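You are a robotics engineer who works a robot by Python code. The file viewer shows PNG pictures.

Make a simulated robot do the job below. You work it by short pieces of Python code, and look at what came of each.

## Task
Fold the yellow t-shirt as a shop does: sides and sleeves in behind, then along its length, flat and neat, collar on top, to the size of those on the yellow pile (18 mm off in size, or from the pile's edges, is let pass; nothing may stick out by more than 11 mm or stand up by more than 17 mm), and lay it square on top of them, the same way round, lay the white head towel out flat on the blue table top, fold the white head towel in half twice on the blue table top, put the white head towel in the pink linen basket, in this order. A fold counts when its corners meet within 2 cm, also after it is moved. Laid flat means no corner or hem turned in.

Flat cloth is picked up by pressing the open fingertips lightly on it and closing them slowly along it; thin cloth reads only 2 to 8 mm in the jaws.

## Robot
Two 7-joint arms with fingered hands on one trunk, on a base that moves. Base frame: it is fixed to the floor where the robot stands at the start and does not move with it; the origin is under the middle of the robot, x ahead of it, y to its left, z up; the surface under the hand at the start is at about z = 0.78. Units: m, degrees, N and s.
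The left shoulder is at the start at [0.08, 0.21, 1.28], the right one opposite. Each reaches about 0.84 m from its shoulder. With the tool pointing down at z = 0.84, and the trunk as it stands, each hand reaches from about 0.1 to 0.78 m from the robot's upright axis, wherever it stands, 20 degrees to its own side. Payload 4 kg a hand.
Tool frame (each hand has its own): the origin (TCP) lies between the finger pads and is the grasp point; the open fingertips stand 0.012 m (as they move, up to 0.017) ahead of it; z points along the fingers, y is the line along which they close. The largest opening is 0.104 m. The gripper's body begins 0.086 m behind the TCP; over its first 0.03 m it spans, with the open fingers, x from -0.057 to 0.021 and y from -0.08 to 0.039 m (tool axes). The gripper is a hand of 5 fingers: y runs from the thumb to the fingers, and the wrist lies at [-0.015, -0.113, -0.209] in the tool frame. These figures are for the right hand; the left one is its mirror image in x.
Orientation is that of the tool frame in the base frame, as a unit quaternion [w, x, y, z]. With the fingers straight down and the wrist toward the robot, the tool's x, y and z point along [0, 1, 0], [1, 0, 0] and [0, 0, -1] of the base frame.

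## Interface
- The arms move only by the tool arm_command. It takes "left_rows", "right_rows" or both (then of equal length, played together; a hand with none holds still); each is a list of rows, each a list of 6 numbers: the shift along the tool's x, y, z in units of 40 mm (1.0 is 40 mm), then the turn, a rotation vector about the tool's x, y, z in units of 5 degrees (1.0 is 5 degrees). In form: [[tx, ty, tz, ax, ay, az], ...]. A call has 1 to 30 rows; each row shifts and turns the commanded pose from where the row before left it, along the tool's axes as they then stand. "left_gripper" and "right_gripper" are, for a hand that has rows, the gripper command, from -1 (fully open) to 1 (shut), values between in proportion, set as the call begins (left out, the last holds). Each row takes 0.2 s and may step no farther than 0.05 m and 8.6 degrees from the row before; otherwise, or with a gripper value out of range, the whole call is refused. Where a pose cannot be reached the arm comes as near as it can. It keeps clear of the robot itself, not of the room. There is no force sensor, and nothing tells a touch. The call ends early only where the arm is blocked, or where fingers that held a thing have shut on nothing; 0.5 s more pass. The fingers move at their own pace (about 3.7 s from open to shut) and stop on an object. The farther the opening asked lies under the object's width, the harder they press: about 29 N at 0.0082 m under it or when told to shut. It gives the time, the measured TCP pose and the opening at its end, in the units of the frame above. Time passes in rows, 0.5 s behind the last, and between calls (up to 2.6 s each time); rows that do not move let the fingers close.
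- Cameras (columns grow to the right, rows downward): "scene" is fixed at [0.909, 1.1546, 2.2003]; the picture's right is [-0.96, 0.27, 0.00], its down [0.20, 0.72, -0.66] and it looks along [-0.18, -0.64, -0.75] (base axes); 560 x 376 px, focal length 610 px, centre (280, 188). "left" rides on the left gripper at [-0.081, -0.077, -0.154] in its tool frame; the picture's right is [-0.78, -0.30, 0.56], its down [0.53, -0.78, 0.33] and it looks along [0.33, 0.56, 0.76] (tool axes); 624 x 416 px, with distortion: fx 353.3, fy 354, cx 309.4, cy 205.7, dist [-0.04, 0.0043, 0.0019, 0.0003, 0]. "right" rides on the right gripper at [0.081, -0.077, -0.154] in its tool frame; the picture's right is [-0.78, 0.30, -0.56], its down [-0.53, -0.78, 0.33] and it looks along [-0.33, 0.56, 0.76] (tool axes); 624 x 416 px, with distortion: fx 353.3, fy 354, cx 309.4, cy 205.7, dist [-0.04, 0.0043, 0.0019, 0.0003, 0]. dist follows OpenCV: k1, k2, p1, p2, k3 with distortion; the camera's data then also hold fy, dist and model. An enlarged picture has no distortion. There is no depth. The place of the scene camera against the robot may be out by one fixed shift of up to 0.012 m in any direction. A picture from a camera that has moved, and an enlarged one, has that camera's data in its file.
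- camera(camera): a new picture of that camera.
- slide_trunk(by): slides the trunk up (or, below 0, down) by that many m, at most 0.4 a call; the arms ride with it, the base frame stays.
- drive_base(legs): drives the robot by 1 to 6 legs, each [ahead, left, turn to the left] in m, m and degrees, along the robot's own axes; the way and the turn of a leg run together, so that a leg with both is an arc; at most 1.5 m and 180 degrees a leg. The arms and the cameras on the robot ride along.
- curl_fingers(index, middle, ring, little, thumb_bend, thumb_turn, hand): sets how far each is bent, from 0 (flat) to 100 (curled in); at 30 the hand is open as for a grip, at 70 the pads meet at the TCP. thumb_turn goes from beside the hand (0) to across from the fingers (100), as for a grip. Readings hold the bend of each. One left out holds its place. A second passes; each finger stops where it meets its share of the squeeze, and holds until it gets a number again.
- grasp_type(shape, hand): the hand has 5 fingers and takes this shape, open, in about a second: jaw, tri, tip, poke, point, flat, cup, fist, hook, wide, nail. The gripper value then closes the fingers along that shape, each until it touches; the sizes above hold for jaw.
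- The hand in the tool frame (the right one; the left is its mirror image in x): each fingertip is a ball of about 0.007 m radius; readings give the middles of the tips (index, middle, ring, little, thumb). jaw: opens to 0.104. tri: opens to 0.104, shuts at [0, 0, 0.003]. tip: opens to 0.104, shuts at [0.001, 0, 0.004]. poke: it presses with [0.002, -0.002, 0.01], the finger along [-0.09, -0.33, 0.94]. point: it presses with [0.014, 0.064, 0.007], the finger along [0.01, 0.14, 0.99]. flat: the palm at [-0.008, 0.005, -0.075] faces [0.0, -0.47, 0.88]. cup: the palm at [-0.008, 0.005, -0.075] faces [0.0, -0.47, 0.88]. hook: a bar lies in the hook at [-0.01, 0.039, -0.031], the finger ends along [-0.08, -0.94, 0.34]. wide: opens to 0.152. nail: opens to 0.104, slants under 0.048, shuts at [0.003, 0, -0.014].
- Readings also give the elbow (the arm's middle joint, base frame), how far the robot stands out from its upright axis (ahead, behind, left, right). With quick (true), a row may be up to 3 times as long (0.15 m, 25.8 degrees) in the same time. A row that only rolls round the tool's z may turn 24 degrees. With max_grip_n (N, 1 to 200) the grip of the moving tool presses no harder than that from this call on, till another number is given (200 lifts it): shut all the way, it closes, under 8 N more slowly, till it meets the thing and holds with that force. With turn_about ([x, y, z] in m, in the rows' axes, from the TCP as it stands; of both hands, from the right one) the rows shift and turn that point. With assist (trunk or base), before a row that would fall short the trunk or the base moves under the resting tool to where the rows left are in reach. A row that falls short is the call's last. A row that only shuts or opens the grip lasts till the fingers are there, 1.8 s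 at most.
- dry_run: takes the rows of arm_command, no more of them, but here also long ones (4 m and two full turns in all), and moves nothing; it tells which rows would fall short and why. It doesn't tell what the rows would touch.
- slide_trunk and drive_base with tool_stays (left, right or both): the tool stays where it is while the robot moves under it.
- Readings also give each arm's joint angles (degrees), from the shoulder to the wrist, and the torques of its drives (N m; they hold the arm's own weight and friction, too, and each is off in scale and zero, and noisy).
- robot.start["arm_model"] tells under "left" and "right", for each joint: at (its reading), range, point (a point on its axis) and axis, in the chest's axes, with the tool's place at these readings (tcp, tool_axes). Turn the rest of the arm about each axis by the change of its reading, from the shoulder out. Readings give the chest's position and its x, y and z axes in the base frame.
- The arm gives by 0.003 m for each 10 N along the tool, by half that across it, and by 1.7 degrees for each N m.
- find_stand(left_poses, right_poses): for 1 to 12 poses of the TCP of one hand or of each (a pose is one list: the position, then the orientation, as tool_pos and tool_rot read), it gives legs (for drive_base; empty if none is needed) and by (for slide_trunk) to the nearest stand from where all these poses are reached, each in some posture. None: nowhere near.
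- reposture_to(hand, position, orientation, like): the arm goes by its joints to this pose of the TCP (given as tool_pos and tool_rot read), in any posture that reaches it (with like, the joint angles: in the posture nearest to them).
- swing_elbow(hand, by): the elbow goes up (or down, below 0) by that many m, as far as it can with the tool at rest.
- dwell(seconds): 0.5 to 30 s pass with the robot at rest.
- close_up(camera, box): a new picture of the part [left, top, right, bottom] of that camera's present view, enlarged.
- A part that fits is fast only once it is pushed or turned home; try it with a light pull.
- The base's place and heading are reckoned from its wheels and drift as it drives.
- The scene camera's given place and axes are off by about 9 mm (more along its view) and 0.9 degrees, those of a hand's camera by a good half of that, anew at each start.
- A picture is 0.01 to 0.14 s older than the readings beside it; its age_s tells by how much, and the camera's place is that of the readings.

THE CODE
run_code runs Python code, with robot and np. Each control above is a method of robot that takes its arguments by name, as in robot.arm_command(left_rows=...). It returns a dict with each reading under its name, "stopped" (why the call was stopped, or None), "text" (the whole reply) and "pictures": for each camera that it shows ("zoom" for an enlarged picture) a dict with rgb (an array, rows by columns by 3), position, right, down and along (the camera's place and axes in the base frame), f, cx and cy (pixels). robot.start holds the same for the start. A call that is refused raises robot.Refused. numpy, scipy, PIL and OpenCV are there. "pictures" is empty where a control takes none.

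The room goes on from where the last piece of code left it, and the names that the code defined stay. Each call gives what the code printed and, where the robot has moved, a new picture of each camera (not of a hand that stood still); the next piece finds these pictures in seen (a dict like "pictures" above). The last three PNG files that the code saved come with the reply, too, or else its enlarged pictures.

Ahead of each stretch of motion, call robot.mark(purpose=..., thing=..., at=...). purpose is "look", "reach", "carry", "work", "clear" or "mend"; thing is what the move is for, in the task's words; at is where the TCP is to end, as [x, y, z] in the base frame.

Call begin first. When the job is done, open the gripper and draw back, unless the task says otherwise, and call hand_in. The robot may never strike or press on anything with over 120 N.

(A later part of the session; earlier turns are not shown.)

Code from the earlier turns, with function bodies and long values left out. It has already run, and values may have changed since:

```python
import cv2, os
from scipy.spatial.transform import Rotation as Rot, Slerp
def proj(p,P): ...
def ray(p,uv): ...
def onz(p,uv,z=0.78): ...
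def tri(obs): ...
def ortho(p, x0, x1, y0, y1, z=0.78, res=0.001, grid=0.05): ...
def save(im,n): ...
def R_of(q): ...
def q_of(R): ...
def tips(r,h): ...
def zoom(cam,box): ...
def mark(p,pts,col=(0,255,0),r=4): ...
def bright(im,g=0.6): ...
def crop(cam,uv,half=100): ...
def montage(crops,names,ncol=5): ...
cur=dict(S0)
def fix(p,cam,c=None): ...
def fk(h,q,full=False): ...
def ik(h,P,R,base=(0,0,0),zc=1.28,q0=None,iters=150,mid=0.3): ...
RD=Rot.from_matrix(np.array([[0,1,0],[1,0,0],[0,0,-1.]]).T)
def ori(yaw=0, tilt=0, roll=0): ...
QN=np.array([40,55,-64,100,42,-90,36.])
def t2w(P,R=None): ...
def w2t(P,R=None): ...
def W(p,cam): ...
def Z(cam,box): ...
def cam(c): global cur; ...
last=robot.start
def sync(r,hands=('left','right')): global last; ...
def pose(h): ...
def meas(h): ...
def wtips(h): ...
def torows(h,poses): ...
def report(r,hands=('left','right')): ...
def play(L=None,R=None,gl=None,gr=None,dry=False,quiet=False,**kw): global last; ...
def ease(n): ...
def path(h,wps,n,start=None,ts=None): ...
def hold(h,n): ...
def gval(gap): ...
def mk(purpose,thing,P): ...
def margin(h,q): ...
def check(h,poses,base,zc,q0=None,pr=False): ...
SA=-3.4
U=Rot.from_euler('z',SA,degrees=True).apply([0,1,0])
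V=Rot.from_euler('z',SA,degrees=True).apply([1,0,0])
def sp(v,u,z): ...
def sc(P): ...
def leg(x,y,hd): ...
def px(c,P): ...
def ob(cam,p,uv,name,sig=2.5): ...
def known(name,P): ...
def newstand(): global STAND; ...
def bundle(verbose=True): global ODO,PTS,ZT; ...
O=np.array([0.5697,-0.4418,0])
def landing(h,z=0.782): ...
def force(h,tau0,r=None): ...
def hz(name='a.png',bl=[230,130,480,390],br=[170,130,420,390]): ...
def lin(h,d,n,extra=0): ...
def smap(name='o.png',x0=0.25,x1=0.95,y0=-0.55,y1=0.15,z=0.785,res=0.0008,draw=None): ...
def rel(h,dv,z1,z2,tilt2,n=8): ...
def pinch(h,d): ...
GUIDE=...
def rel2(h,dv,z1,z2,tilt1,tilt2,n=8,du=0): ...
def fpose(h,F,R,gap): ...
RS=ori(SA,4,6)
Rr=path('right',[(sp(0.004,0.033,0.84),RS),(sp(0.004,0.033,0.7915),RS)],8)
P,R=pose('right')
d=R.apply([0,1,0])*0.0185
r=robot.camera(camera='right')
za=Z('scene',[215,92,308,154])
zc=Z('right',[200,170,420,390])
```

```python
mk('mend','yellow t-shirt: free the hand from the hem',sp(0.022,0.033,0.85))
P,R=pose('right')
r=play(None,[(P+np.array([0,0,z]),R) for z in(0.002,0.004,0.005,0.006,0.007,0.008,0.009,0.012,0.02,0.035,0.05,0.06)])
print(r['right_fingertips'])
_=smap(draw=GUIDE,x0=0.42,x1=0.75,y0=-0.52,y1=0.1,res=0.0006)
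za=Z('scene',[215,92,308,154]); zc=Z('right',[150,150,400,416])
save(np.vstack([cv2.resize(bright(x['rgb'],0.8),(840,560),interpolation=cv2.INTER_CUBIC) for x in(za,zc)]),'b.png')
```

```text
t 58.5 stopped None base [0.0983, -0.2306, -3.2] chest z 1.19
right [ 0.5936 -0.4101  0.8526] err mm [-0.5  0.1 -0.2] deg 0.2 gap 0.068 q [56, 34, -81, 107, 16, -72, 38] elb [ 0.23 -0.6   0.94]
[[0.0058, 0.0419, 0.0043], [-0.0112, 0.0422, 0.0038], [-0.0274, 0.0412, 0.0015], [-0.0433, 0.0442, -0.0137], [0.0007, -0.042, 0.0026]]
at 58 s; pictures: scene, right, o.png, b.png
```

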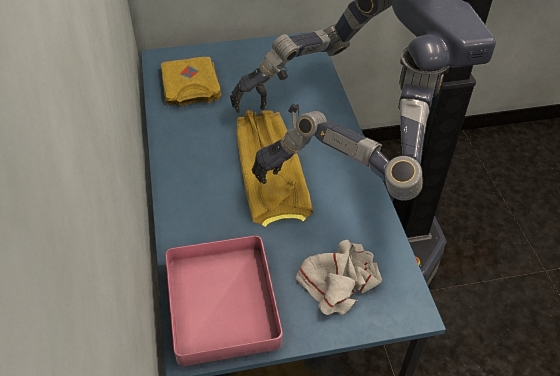

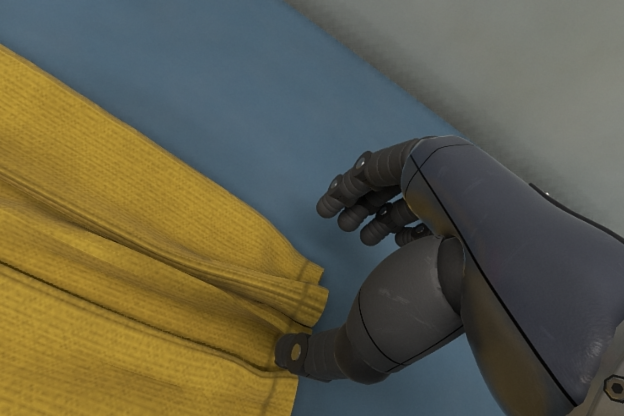

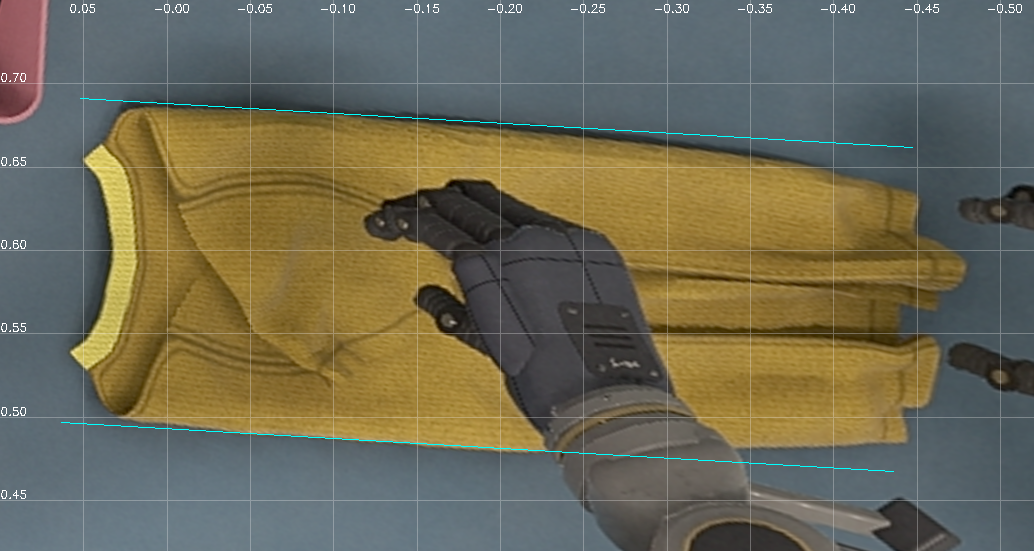

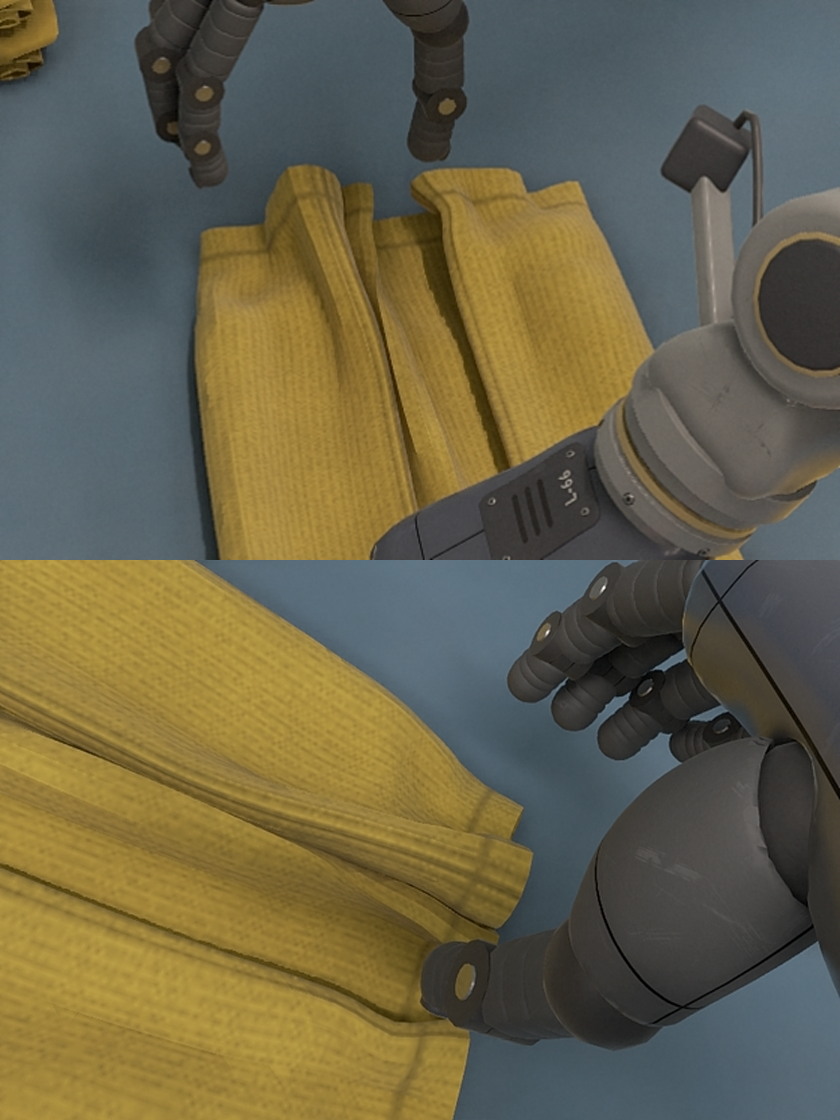

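```python
mk('mend','yellow t-shirt: pull the pleat out of the hem',sp(-0.09,0.03,0.80))
r=robot.grasp_type(shape='flat',hand='right'); last=r
print(r['right_fingertips'],r['right_bend'],r['right_finger_gap'])
a=Z('scene',[200,50,340,144]); save(cv2.resize(bright(a['rgb'],0.7),None,fx=1.5,fy=1.5),'a.png')
```

```text
[[0.0105, 0.0922, -0.0209], [-0.0116, 0.0996, -0.0125], [-0.0327, 0.0919, -0.0176], [-0.0532, 0.072, -0.0304], [0.0478, 0.0526, -0.0457]] [5.0, 5.0, 6.0, 5.0, 32.0, 11.0] 0.0959
at 59 s; pictures: scene, right, a.png
```

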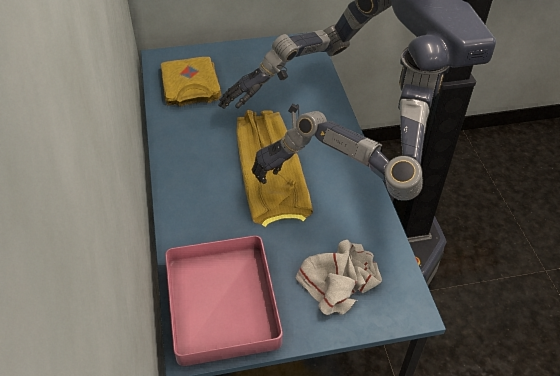

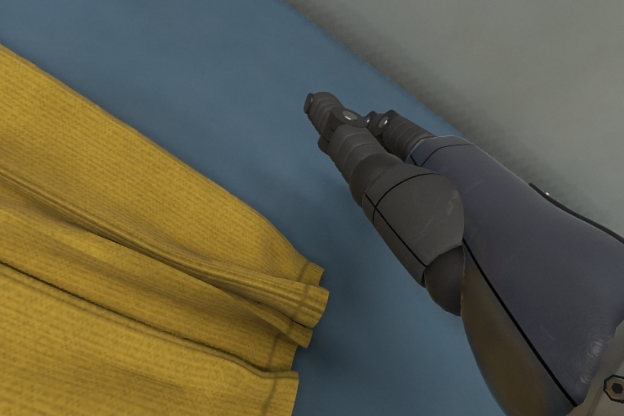

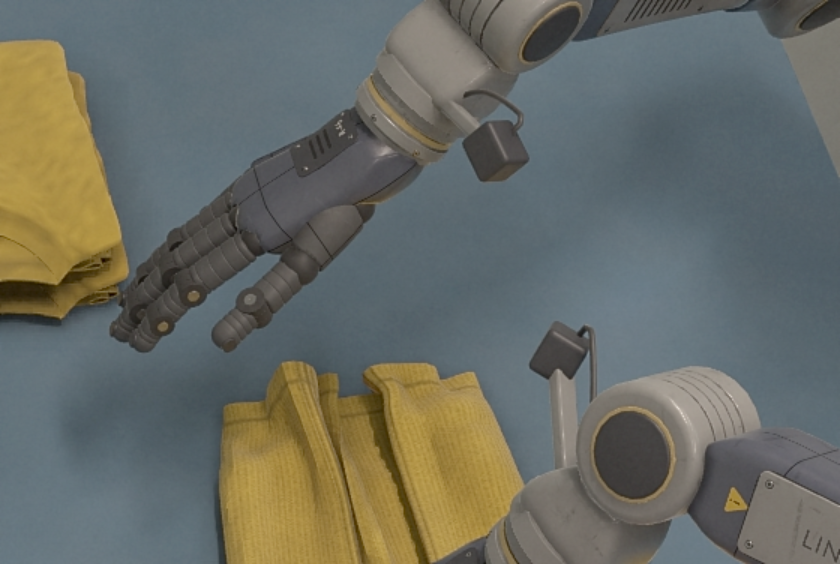

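```python
FT=np.array([-0.0116,0.0996,-0.0125])
def flatpose(h,F,R):
    t=FT*np.array([1 if h=='right' else -1,1,1]); return (np.array(F)-R.apply(t),R)
b=last['robot x, y, heading']
for yaw in(50,70,87):
  for tl in(20,28):
    P,R=flatpose('right',sp(-0.075,0.07,0.79),ori(yaw,tl))
    q,e,ea,el=ik('right',P,R,b,1.19,last['right_joint angles']); print(yaw,tl,q.round(0),round(e,3),el.round(2))
```

```text
50 20 [  96.   61. -138.   99.  -49.   19.   82.] 0.0 [ 0.11 -0.71  1.06]
50 28 [  98.   56. -140.   92.  -24.   26.   54.] 0.0 [ 0.1  -0.69  1.04]
70 20 [  91.   48. -113.   84.  111.  -56.  -95.] 0.0 [ 0.13 -0.67  1.  ]
70 28 [  93.   41. -110.   76.  116.  -63. -105.] 0.0 [ 0.13 -0.64  0.97]
87 20 [  72.   40.  -87.   68.  100.  -82. -102.] 0.0 [ 0.19 -0.64  0.96]
87 28 [  69.   38.  -82.   59.  105.  -86. -110.] 0.0 [ 0.2  -0.62  0.95]
at 59 s; pictures: none, as the robot has not moved
```

```python
print(last['time'], pose('right')[0].round(3), pose('left')[0].round(3))
RF=ori(SA+88,26)
F0=sp(-0.072,0.075,0.7895)
Rr=path('right',[flatpose('right',sp(0.0,0.09,0.865),ori(SA+45,8)),flatpose('right',F0+[0,0,0.045],ori(SA+84,22)),flatpose('right',F0+[0,0,0.02],RF)],17)
d=play(None,Rr,dry=True)
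print(check('right',Rr[::2],b,1.19,np.array(last['right_joint angles']),pr=True))
```

```text
59.4 [ 0.594 -0.41   0.853] [ 0.612 -0.074  0.88 ]
every row is in reach
right fingertips at the last pose, as now bent (base frame): [[0.477, -0.367, 0.813], [0.5, -0.359, 0.81], [0.52, -0.37, 0.811], [0.539, -0.395, 0.814], [0.436, -0.41, 0.819]]
   right [ 0.586 -0.41   0.853] [ 58.  31. -80. 107.  17. -71.  32.] 0.0 [ 0.22 -0.59  0.93]
   right [ 0.562 -0.409  0.852] [ 67.  24. -82. 111.  20. -70.  16.] 0.0 [ 0.19 -0.56  0.92]
   right [ 0.533 -0.408  0.849] [ 82.  27. -94. 114.  30. -66.   3.] 0.0 [ 0.16 -0.58  0.92]
   right [ 0.507 -0.408  0.844] [  82.   53. -109.  115.   46.  -47.    6.] 0.0 [ 0.17 -0.69  1.02]
   right [ 0.492 -0.409  0.836] [  82.   61. -113.  112.   68.  -37.  -19.] 0.0 [ 0.17 -0.71  1.05]
   right [ 0.482 -0.427  0.82 ] [  87.   57. -110.  101.   99.  -46.  -62.] 0.0 [ 0.15 -0.7   1.03]
   right [ 0.477 -0.444  0.798] [ 86.  45. -98.  88. 102. -70. -84.] 0.0 [ 0.15 -0.66  0.98]
   right [ 0.478 -0.447  0.776] [ 80.  39. -89.  76. 102. -81. -96.] 0.0 [ 0.17 -0.63  0.96]
   right [ 0.483 -0.445  0.755] [  74.   38.  -85.   68.  103.  -83. -103.] 0.0 [ 0.19 -0.63  0.95]
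(20, 1, np.float64(0.0))
at 59 s; pictures: scene
```

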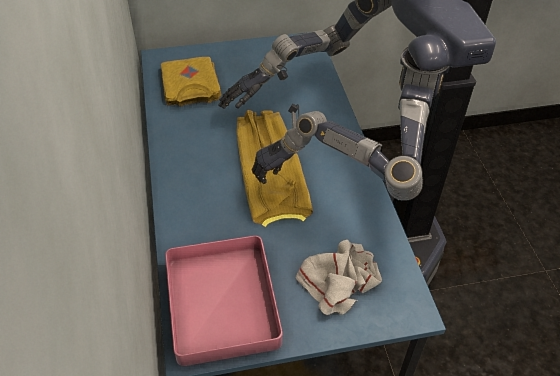

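```python
mk('mend','yellow t-shirt: pull the pleat out of the hem',flatpose('right',F0,RF)[0])
Rr+=path('right',[flatpose('right',F0,RF)],4,start=Rr[-1])
r=play(None,Rr)
print(r['right_fingertips'],[sc(x).round(3).tolist()+[round(float(x[2]),4)] for x in wtips('right')])
a=Z('scene',[205,70,345,164]); save(cv2.resize(bright(a['rgb'],0.7),None,fx=1.5,fy=1.5),'a.png')
```

```text
t 64.1 stopped None base [0.0983, -0.2306, -3.2] chest z 1.1899
right [ 0.4822 -0.445   0.7346] err mm [-0.7  0.2 -0. ] deg 0.3 gap 0.0959 q [73, 45, -99, 66, 116, -74, -108] elb [ 0.2  -0.66  0.98]
[[0.0118, 0.0957, -0.0229], [-0.0113, 0.1061, -0.0194], [-0.0328, 0.097, -0.0243], [-0.0559, 0.073, -0.0339], [0.0411, 0.0563, -0.0466]] [[-0.097, 0.068, 0.7972], [-0.073, 0.078, 0.7986], [-0.052, 0.067, 0.799], [-0.03, 0.041, 0.797], [-0.127, 0.023, 0.8013]]
at 64 s; pictures: scene, right, a.png
```

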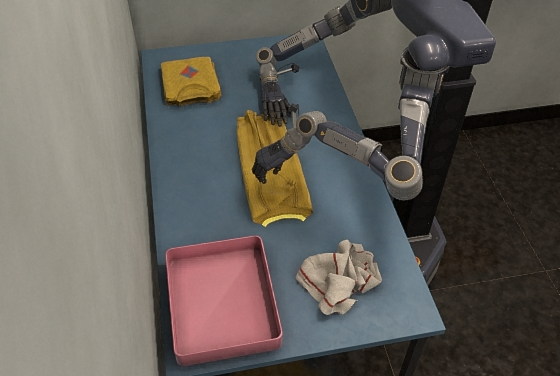

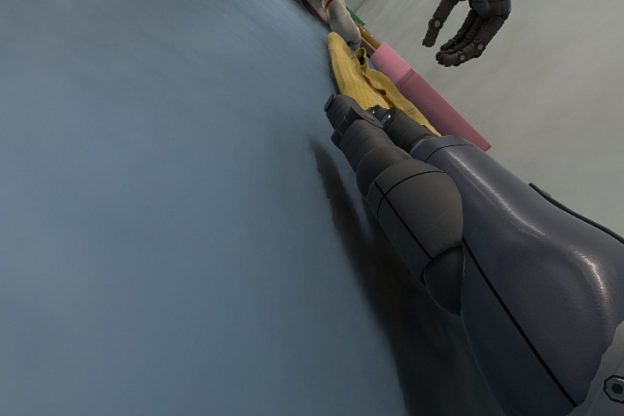

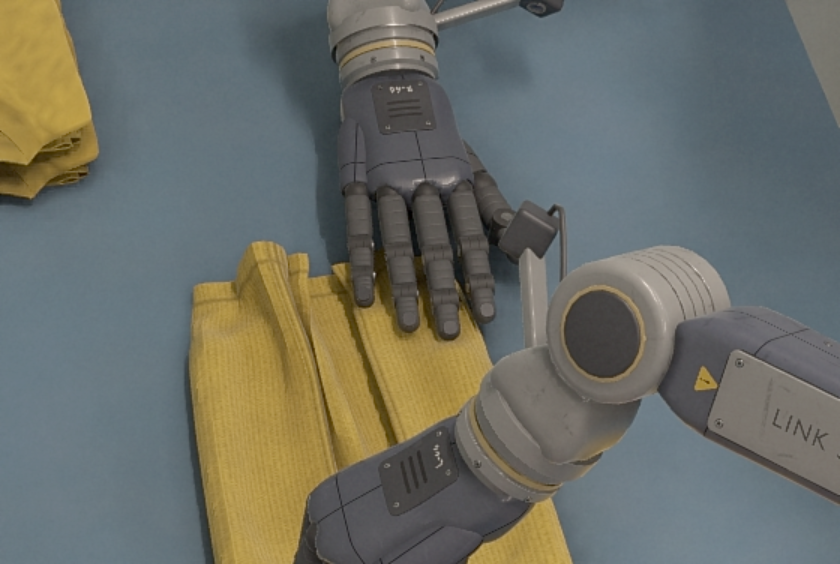

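```python
FT=np.array([-0.0113,0.1061,-0.0194])
t0={'right':last['right_joint torques']}
P,R=pose('right'); dz=np.array([0,0,1.])
P1=P-0.0085*dz
r=play(None,path('right',[(P1,R)],3)); print(force('right',t0['right']).round(1),[round(float(x[2]),4) for x in wtips('right')])
P2=P1-0.021*V
Rr=path('right',[(P2,R)],5)+[(P2,R)]
Rr+=path('right',[(P2+0.06*dz,R)],5,start=Rr[-1])
r=play(None,Rr)
_=smap(draw=GUIDE,x0=0.42,x1=0.75,y0=-0.52,y1=0.1,res=0.0006)
za=Z('scene',[215,92,308,154]); save(cv2.resize(bright(za['rgb'],0.8),(840,560),interpolation=cv2.INTER_CUBIC),'b.png')
```

```text
t 65.2 stopped None base [0.0983, -0.2306, -3.2] chest z 1.1899
right [ 0.4825 -0.4455  0.7263] err mm [-0.4 -0.3  0.2] deg 0.3 gap 0.0959 q [72, 44, -98, 64, 116, -75, -110] elb [ 0.2  -0.65  0.98]
[1.4 0.6 1.2] [0.789, 0.7905, 0.7908, 0.7893, 0.7929]
t 68.5 stopped None base [0.0983, -0.2306, -3.2] chest z 1.1894
right [ 0.4614 -0.4435  0.7859] err mm [-0.5  0.5 -0.2] deg 0.2 gap 0.0959 q [82, 48, -102, 80, 115, -74, -100] elb [ 0.17 -0.67  0.99]
at 69 s; pictures: scene, right, o.png, b.png
```

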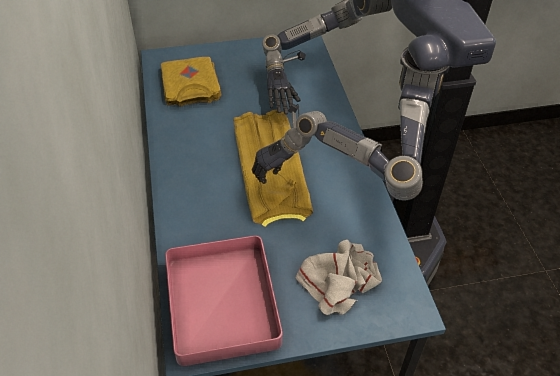

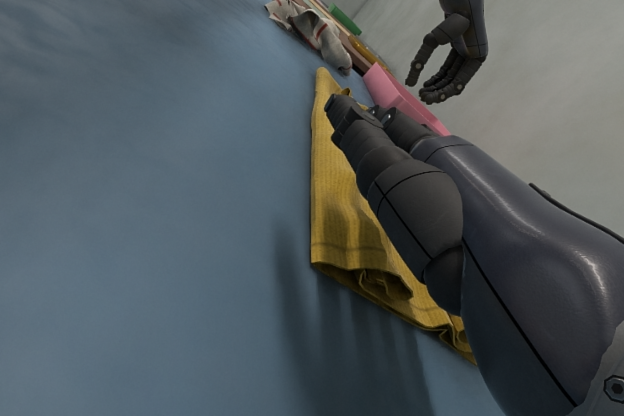

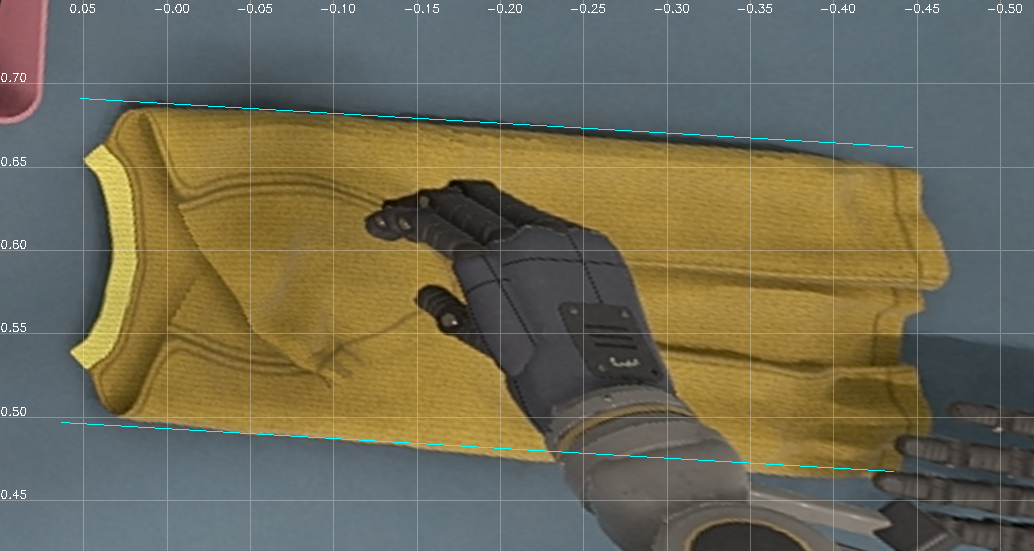

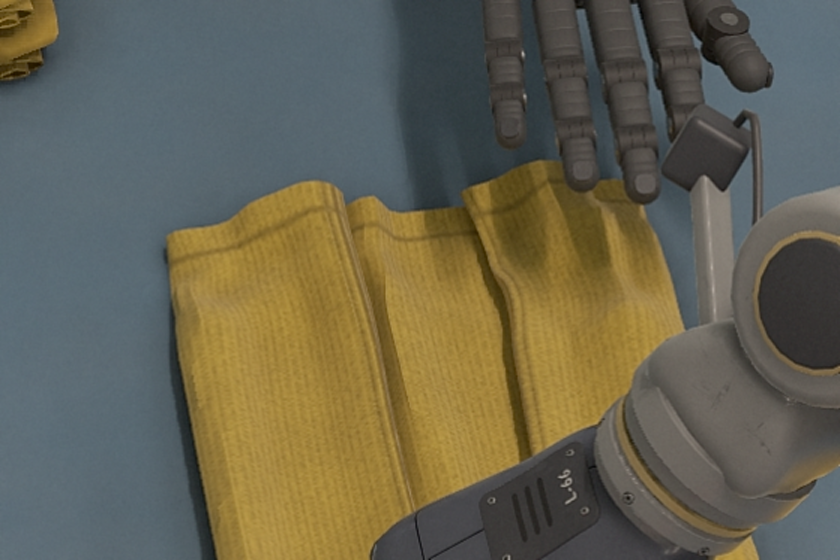

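```python
zc=Z('right',[290,230,490,380]); save(cv2.resize(bright(zc['rgb'],0.6),None,fx=1.6,fy=1.6,interpolation=cv2.INTER_CUBIC),'a.png')
def section(p,u,v0=-0.13,v1=0.13,z0=0.77,z1=0.85,res=0.0003):
    vs=np.arange(v0,v1,res); zs=np.arange(z1,z0,-res); Vv,Zz=np.meshgrid(vs,zs)
    P=O+Vv[...,None]*V+u*U+Zz[...,None]*np.array([0,0,1.])
    uv=proj(p,P).astype(np.float32); im=bright(cv2.remap(np.ascontiguousarray(p['rgb']),uv[...,0],uv[...,1],cv2.INTER_CUBIC),0.6).copy()
    for z in np.arange(0.78,z1,0.01):
        r=int((z1-z)/res); cv2.line(im,(0,r),(12,r),(255,255,255),1); cv2.putText(im,'%.2f'%z,(14,r+4),0,0.35,(255,255,255),1)
    return im
save(section(zc,0.0),'b.png')
```

```text
at 69 s; pictures: a.png, b.png
```

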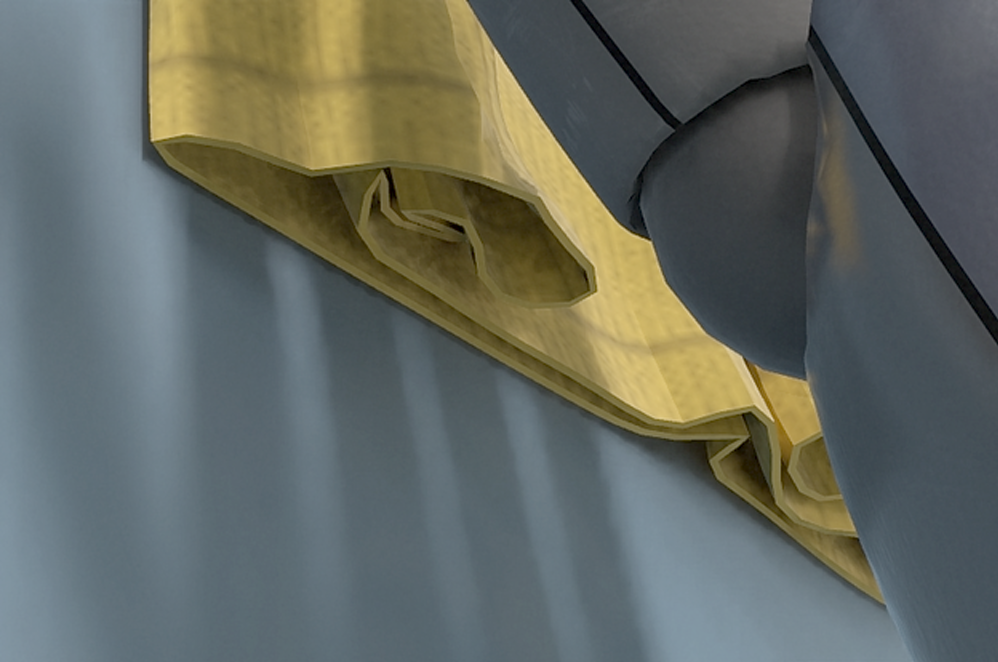

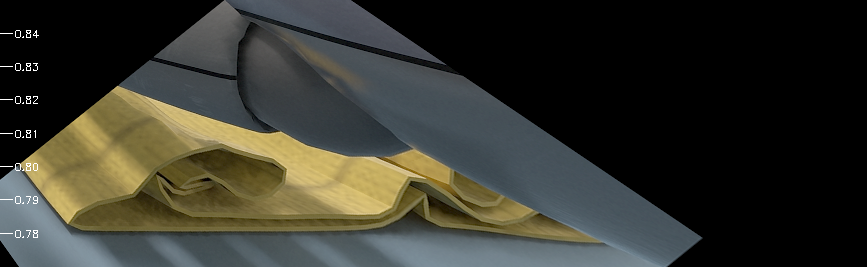

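```python
sc_=W(cur['scene'],'scene')
ze=Z('scene',[310,25,450,340])
im=ortho(ze,0.12,0.36,-0.92,0.52,z=0.779,res=0.0012,grid=0.1); save(bright(im,0.7),'a.png')
# front edge by colour
im0=ortho(ze,0.12,0.36,-0.92,0.52,z=0.779,res=0.0005,grid=0).astype(float)
blue=cv2.GaussianBlur(im0[...,2]-im0[...,0],(0,0),1.5)
E=[]
for y in np.arange(-0.85,0.48,0.03):
    c=int((0.52-y)/0.0005); col=blue[:,c-4:c+5].mean(1); x_exp=0.25+0.057*y; r0=int((0.36-x_exp)/0.0005)
    seg=col[r0-40:r0+40]
    if seg[:15].mean()>20 and seg[-15:].mean()<8:
        k=np.argmin(np.diff(seg)); E.append((y,0.36-(r0-40+k+0.5)*0.0005))
E=np.array(E); pf=np.polyfit(E[:,0],E[:,1],1); print(pf,np.degrees(np.arctan(pf[0])),len(E),np.abs(np.polyval(pf,E[:,0])-E[:,1]).max())
print([onz(sc_,(559,v),0).round(2)[:2] for v in(110,150,200,250,300,375)])
```

```text
[0.05900105 0.24661084] 3.376596859456373 22 0.012230771191192313
[array([-1.26, -0.96]), array([-1.09, -0.68]), array([-0.9 , -0.37]), array([-0.73, -0.1 ]), array([-0.59,  0.13]), array([-0.41,  0.42])]
at 69 s; pictures: a.png
```

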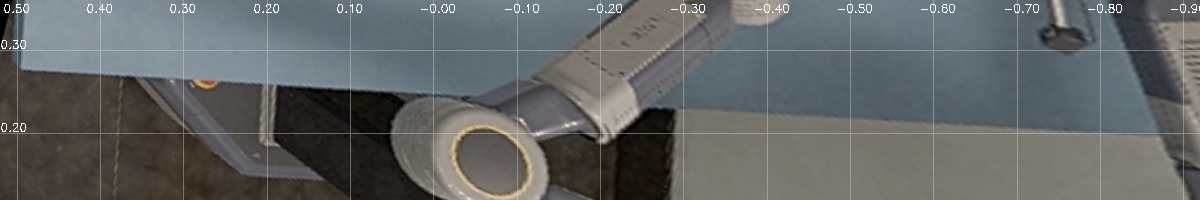

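```python
def edge_x(y): return 0.2466+0.059*y
def rz(a): return Rot.from_euler('z',a,degrees=True)
def rigid(P,R,C0,C1,ang,s,sr=None):
    sr=s if sr is None else sr
    B=rz(ang*sr); C=C0+(C1-C0)*s
    return (C+B.apply(P-C0),B*R)
C0=sp(-0.008,0.25,0); HE=np.array([edge_x(-0.235)-0.047,-0.235,0]); C1=HE+0.25*V
for yr,yl in((80,30),(70,20),(87,40)):
  for bx in(0.0,-0.04,-0.08):
    PR=(sp(-0.018,0.11,0.792),ori(yr,0)); PLf=(sp(0,0.385,0.799),ori(yl,0))
    A=[rigid(*PR,C0,C1,-90,s) for s in np.linspace(0,1,5)]; B_=[rigid(*PLf,C0,C1,-90,s) for s in np.linspace(0,1,5)]
    print(yr,yl,bx,check('right',A,(bx,-0.235,SA),1.19,np.array([60,40,-90,90,60,-70,-40.])),check('left',B_,(bx,-0.235,SA),1.19,np.array(last['left_joint angles'])))
# edge grip
def gpose(h,v,u_,z,tilt,rho,org=HE):
    s=1 if h=='left' else -1
    return (org+u_*V+v*U+np.array([0,0,z]),ori(SA,tilt,-s*rho))
print(gpose('left',0.075,0.025,0.785,60,20)[1].apply([0,0,1]))
for tilt in(50,65):
  for bx in(-0.3,-0.36,-0.42):
    for zc in(1.19,1.12):
      print(tilt,bx,zc,ik('left',*gpose('left',0.075,0.025,0.785,tilt,22),(bx,-0.205,SA),zc,QN)[0].round(0),check('left',[gpose('left',0.075,0.025,0.785,tilt,22),gpose('left',0.075,-0.02,0.785,tilt,22),gpose('left',0.075,0.1,0.93,20,22)],(bx,-0.205,SA),zc))
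```

```text
80 30 0.0 (18, 6, np.float64(0.0)) (37, 6, np.float64(0.0))
80 30 -0.04 (32, 4, np.float64(0.0)) (42, 6, np.float64(0.0))
80 30 -0.08 (1, 4, np.float64(0.002)) (32, 4, np.float64(0.0))
70 20 0.0 (28, 6, np.float64(0.0)) (44, 6, np.float64(0.0))
70 20 -0.04 (33, 2, np.float64(0.0)) (42, 4, np.float64(0.0))
70 20 -0.08 (19, 6, np.float64(0.0)) (22, 4, np.float64(0.0))
87 40 0.0 (19, 6, np.float64(0.0)) (32, 6, np.float64(0.0))
87 40 -0.04 (25, 4, np.float64(0.0)) (37, 6, np.float64(0.0))
87 40 -0.08 (1, 4, np.float64(0.042)) (39, 4, np.float64(0.0))
[ 0.79208128 -0.38968152 -0.46984631]
50 -0.3 1.19 [  73.   31. -128.   80.   78.   38.  -31.] (1, 3, np.float64(0.037))
50 -0.3 1.12 [  74.   37. -127.   95.  -83.  -36.  131.] (8, 3, np.float64(0.0))
50 -0.36 1.19 [ 55.   3. -68.  71. -16.  18.  33.] (1, 3, np.float64(0.032))
50 -0.36 1.12 [ 78.   9. -96.  86.   4.   4.  19.] (1, 3, np.float64(0.052))
50 -0.42 1.19 [ 24.  16. -43.  59.   3.  18.  22.] (57, 4, np.float64(0.0))
50 -0.42 1.12 [ 32.  15. -51.  75.  -6.   5.  32.] (45, 1, np.float64(0.0))
65 -0.3 1.19 [  72.   23. -124.   66.   50.   53.  -13.] (1, 3, np.float64(0.037))
65 -0.3 1.12 [  73.   32. -129.   84.   68.   48.  -28.] (1, 2, np.float64(0.056))
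65 -0.36 1.19 [106. -17. -90.  57. -54.  51.  39.] (1, 1, np.float64(0.034))
65 -0.36 1.12 [ 52.   1. -61.  74. -16.  30.  26.] (1, 5, np.float64(0.034))
65 -0.42 1.19 [ 20.  21. -50.  42.  18.  46.  10.] (40, 4, np.float64(0.0))
65 -0.42 1.12 [ 28.  16. -48.  62.   8.  30.  14.] (60, 4, np.float64(0.0))
at 69 s; pictures: none, as the robot has not moved
```

```python
PR=(sp(-0.018,0.115,0.792),ori(78,0,5)); PLf=(sp(0,0.385,0.799),ori(25,0,-5))
mk('reach','yellow t-shirt: to turn it with its hem to the table edge',PR[0])
r=robot.drive_base(legs=[leg(-0.035,-0.235,SA)]); sync(r); newstand()
up=lambda X,h:(X[0]+np.array([0,0,h]),X[1])
Rr=path('right',[up(PR,0.07)],10); L=path('left',[up(PLf,0.04)],10)
d=play(L,Rr,dry=True)
r=play(L,Rr)
r=robot.grasp_type(shape='jaw',hand='right'); last=r; report(r)
```

```text
every row is in reach
left fingertips at the last pose, as now bent (base frame): [[0.61, -0.051, 0.836], [0.603, -0.036, 0.834], [0.595, -0.02, 0.836], [0.592, -0.006, 0.848], [0.574, -0.062, 0.836]]
right fingertips at the last pose, as now bent (base frame): [[0.567, -0.227, 0.887], [0.591, -0.221, 0.88], [0.611, -0.234, 0.884], [0.63, -0.259, 0.895], [0.534, -0.26, 0.913]]
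t 73.6 stopped None base [-0.036, -0.237, -3.4] chest z 1.1896
left [ 0.5924 -0.0573  0.8391] err mm [-0.1  0.2  0.1] deg 0.2 gap 0.0232 q [40, 64, -89, 79, 30, -70, 77] elb [0.26 0.15 1.06]
right [ 0.558  -0.3268  0.8626] err mm [-0.5 -0.9  0.6] deg 0.2 gap 0.0959 q [18, 74, -84, 44, 111, -67, -64] elb [ 0.29 -0.57  1.11]
t 74.5 stopped None base [-0.036, -0.237, -3.4] chest z 1.1896
left [ 0.5926 -0.0573  0.8391] err mm [0.1 0.2 0.1] deg 0.2 gap 0.0232 q [40, 64, -89, 79, 30, -70, 77] elb [0.26 0.15 1.06]
right [ 0.5584 -0.3263  0.8617] err mm [-0.1 -0.4 -0.3] deg 0.2 gap 0.0985 q [18, 74, -84, 44, 111, -67, -64] elb [ 0.29 -0.57  1.11]
at 74 s; pictures: scene, right, left
```

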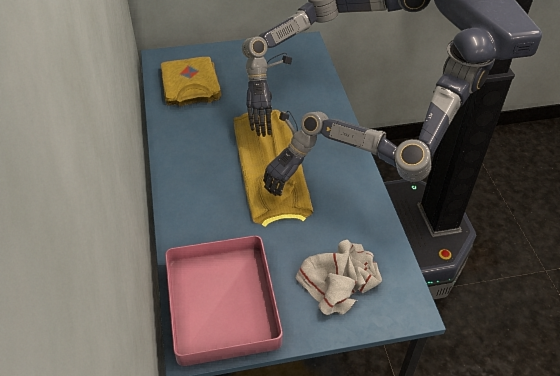

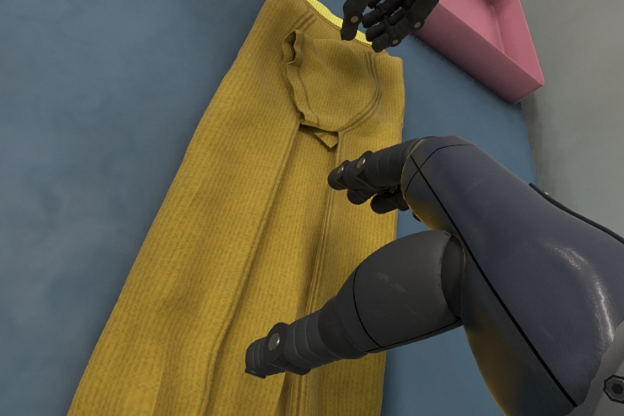

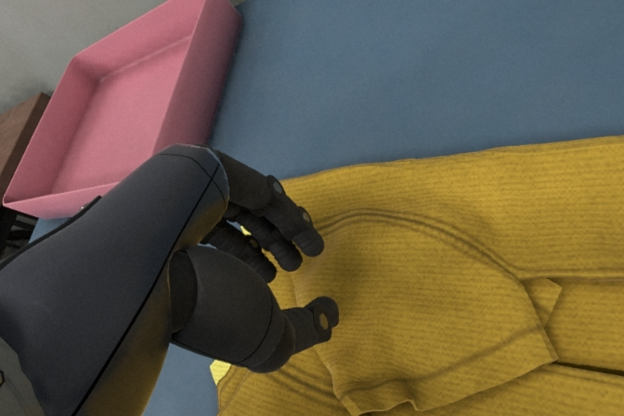

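```python
t0={h:last[h+'_joint torques'] for h in('left','right')}
r=play(path('left',[PLf],7),path('right',[PR],7))
for h in('left','right'): print(force(h,t0[h]).round(1),[round(float(x[2]),4) for x in wtips(h)])
```

```text
t 76.4 stopped None base [-0.036, -0.237, -3.4] chest z 1.1895
left [ 0.5924 -0.0569  0.7993] err mm [-0.1  0.6  0.3] deg 0.2 gap 0.0232 q [39, 61, -91, 74, 27, -65, 79] elb [0.26 0.14 1.04]
right [ 0.5587 -0.3264  0.7934] err mm [ 0.2 -0.5  1.4] deg 0.4 gap 0.1015 q [14, 68, -84, 34, 112, -64, -73] elb [ 0.29 -0.55  1.08]
[-0.  -0.3  0.9] [0.7958, 0.7946, 0.7951, 0.8074, 0.7961]
[ 1.1 -0.5  3.5] [0.7916, 0.7886, 0.7906, 0.8089, 0.792]
at 76 s; pictures: scene, right, left
```

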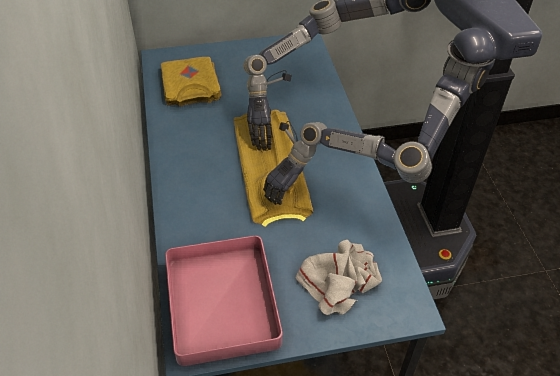

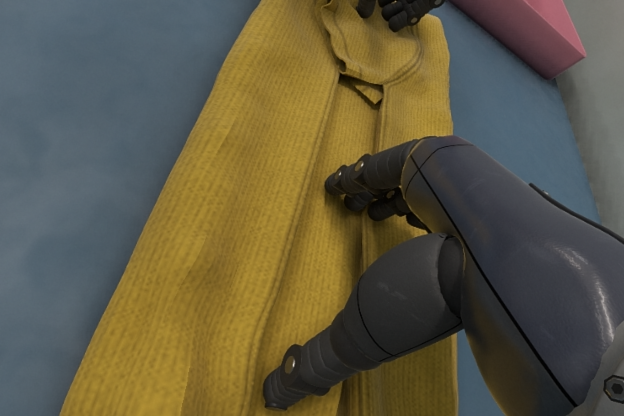

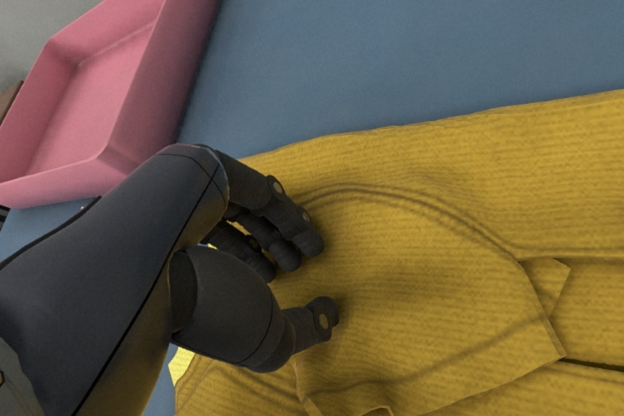

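```python
PLf=up(PLf,-0.003); PR=up(PR,-0.0005)
mk('carry','yellow t-shirt: turn it with its hem to the table edge',rigid(*PR,C0,C1,-90,1)[0])
ss=[0,0]+list(0.2*ease(6))
L=[rigid(*PLf,C0,C1,-90,s) for s in ss]; Rr=[rigid(*PR,C0,C1,-90,s) for s in ss]
r=play(L,Rr)
def stripguide(s):
    return [[rigid(sp(v,u,0),RD,C0,C1,-90,s)[0] for v,u in((-0.107,0),(-0.099,0.47),(0.091,0.47),(0.081,0),(-0.107,0))]]
_=smap(draw=stripguide(0.2),x0=0.15,x1=0.8,y0=-0.55,y1=0.1)
```

```text
t 78.5 stopped None base [-0.036, -0.237, -3.4] chest z 1.1901
left [ 0.6054 -0.0791  0.7976] err mm [0.4 1.5 1.6] deg 0.2 gap 0.0229 q [38, 63, -93, 71, 36, -52, 60] elb [0.27 0.14 1.06]
right [ 0.4899 -0.326   0.7926] err mm [ 0.2 -0.6  1.1] deg 0.4 gap 0.1033 q [34, 67, -100, 71, 96, -42, -34] elb [ 0.24 -0.63  1.08]
at 79 s; pictures: scene, right, left, o.png
```

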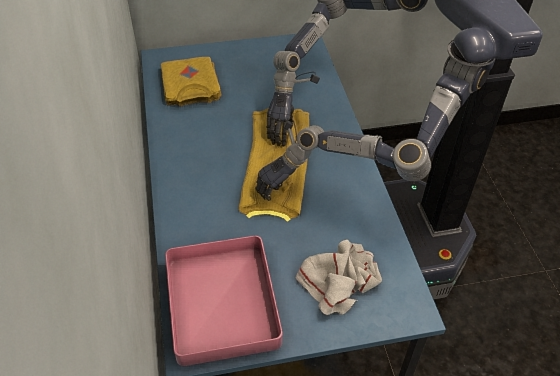

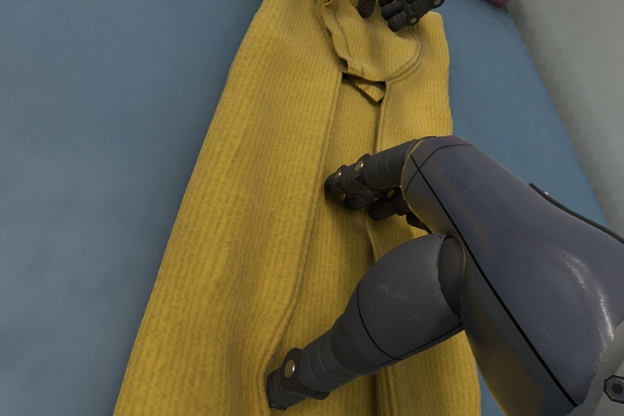

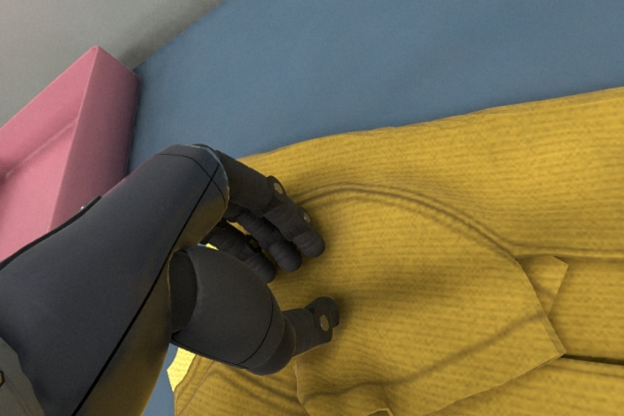

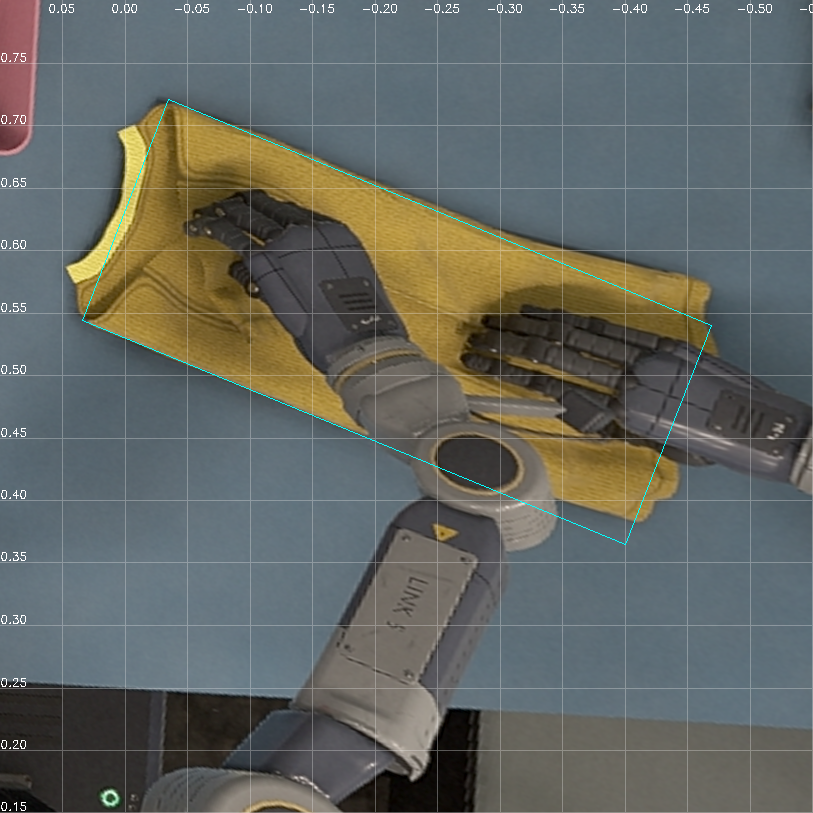

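```python
def about(X,pt,Rw): return (pt+Rw.apply(X[0]-pt),Rw*X[1])
PR2=(PR[0]+np.array([0,0,-0.0015]),ori(78,2,5))
fc=PR2[0]+PR2[1].apply([-0.005,0.058,0.004])
ss=[0.2,0.2]+list(0.2+0.45*ease(14))
L=[rigid(*PLf,C0,C1,-90,s) for s in ss]
Rr=[rigid(*about(PR2,fc,rz(-8*min(1,max(0,(i-1)/6)))),C0,C1,-90,s) for i,s in enumerate(ss)]
PR3=about(PR2,fc,rz(-8))
d=play(L,Rr,dry=True)
r=play(L,Rr); print([round(float(x[2]),4) for x in wtips('right')])
_=smap(draw=stripguide(0.65),x0=0.15,x1=0.8,y0=-0.55,y1=0.1)
```

```text
every row is in reach
left fingertips at the last pose, as now bent (base frame): [[0.618, -0.184, 0.793], [0.627, -0.17, 0.791], [0.636, -0.156, 0.793], [0.647, -0.145, 0.805], [0.59, -0.159, 0.793]]
right fingertips at the last pose, as now bent (base frame): [[0.414, -0.254, 0.79], [0.418, -0.271, 0.788], [0.422, -0.288, 0.79], [0.422, -0.305, 0.808], [0.299, -0.285, 0.787]]
t 82.4 stopped None base [-0.036, -0.237, -3.4] chest z 1.1887
left [ 0.6077 -0.1721  0.7971] err mm [0.1 0.8 1.1] deg 0.4 gap 0.014 q [28, 67, -92, 58, 75, -39, 2] elb [0.3  0.11 1.07]
right [ 0.3593 -0.2772  0.792 ] err mm [-0.1 -1.   2. ] deg 0.3 gap 0.0952 q [47, 40, -111, 110, 6, -69, 64] elb [ 0.15 -0.61  0.96]
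[0.7912, 0.7889, 0.7906, 0.8087, 0.7882]
at 83 s; pictures: scene, right, left, o.png
```

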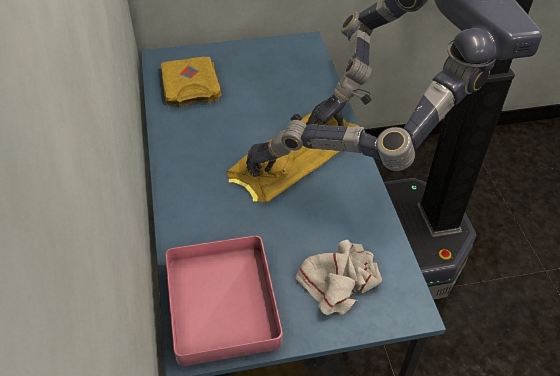

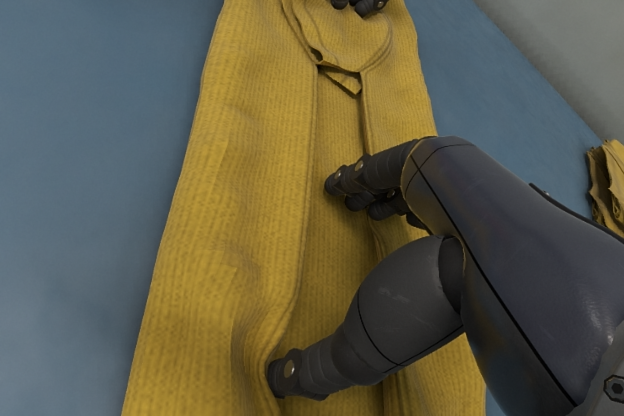

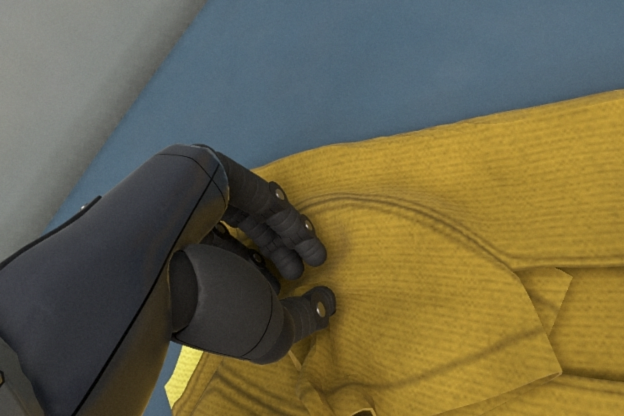

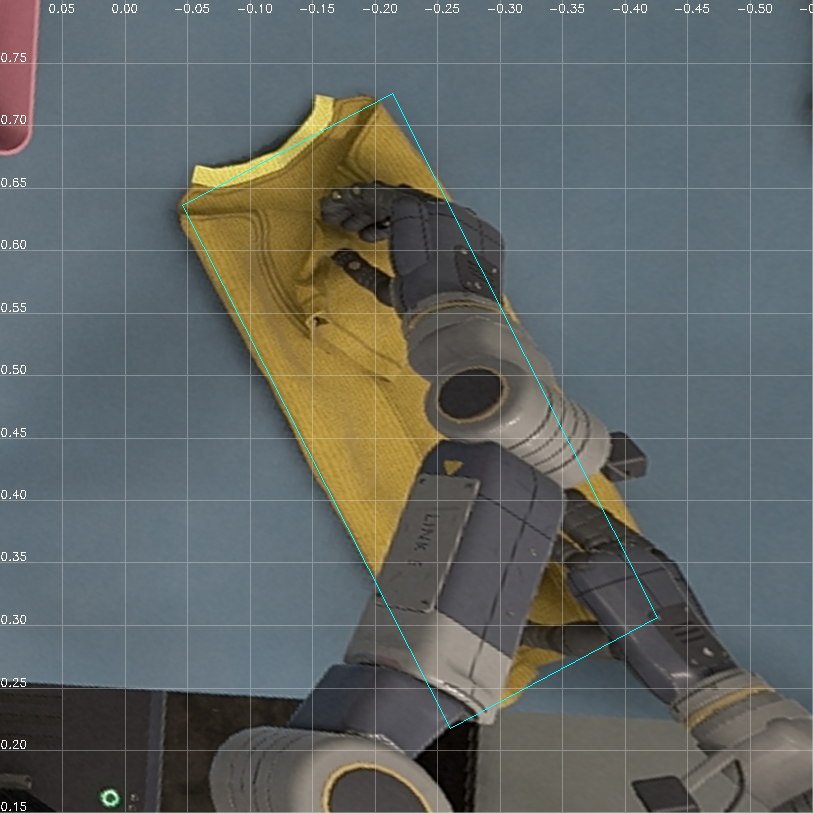

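```python
print(last['time'], pose('right')[0].round(3), pose('left')[0].round(3))
print(last['left_fingertips'],last['left_bend'],last['right_fingertips'],last['right_bend'])
za=Z('scene',[220,105,370,206]); zl=Z('left',[150,140,560,416])
save(np.vstack([cv2.resize(bright(x['rgb'],0.8),(900,604),interpolation=cv2.INTER_CUBIC) for x in(za,zl)]),'b.png')
```

```text
82.4 [ 0.359 -0.276  0.79 ] [ 0.608 -0.173  0.796]
[[-0.006, 0.0127, 0.0031], [0.0108, 0.0123, 0.0027], [0.0285, 0.0077, -0.0001], [0.0432, 0.0104, -0.0121], [0.0, -0.0133, 0.0032]] [67.0, 67.0, 69.0, 70.0, 65.0, 100.0] [[0.0072, 0.0588, 0.0034], [-0.0111, 0.0585, 0.0041], [-0.0283, 0.0601, 0.0008], [-0.0434, 0.0567, -0.0189], [0.001, -0.0547, 0.0021]] [30.0, 30.0, 30.0, 30.0, 37.0, 97.0]
at 85 s; pictures: b.png
```

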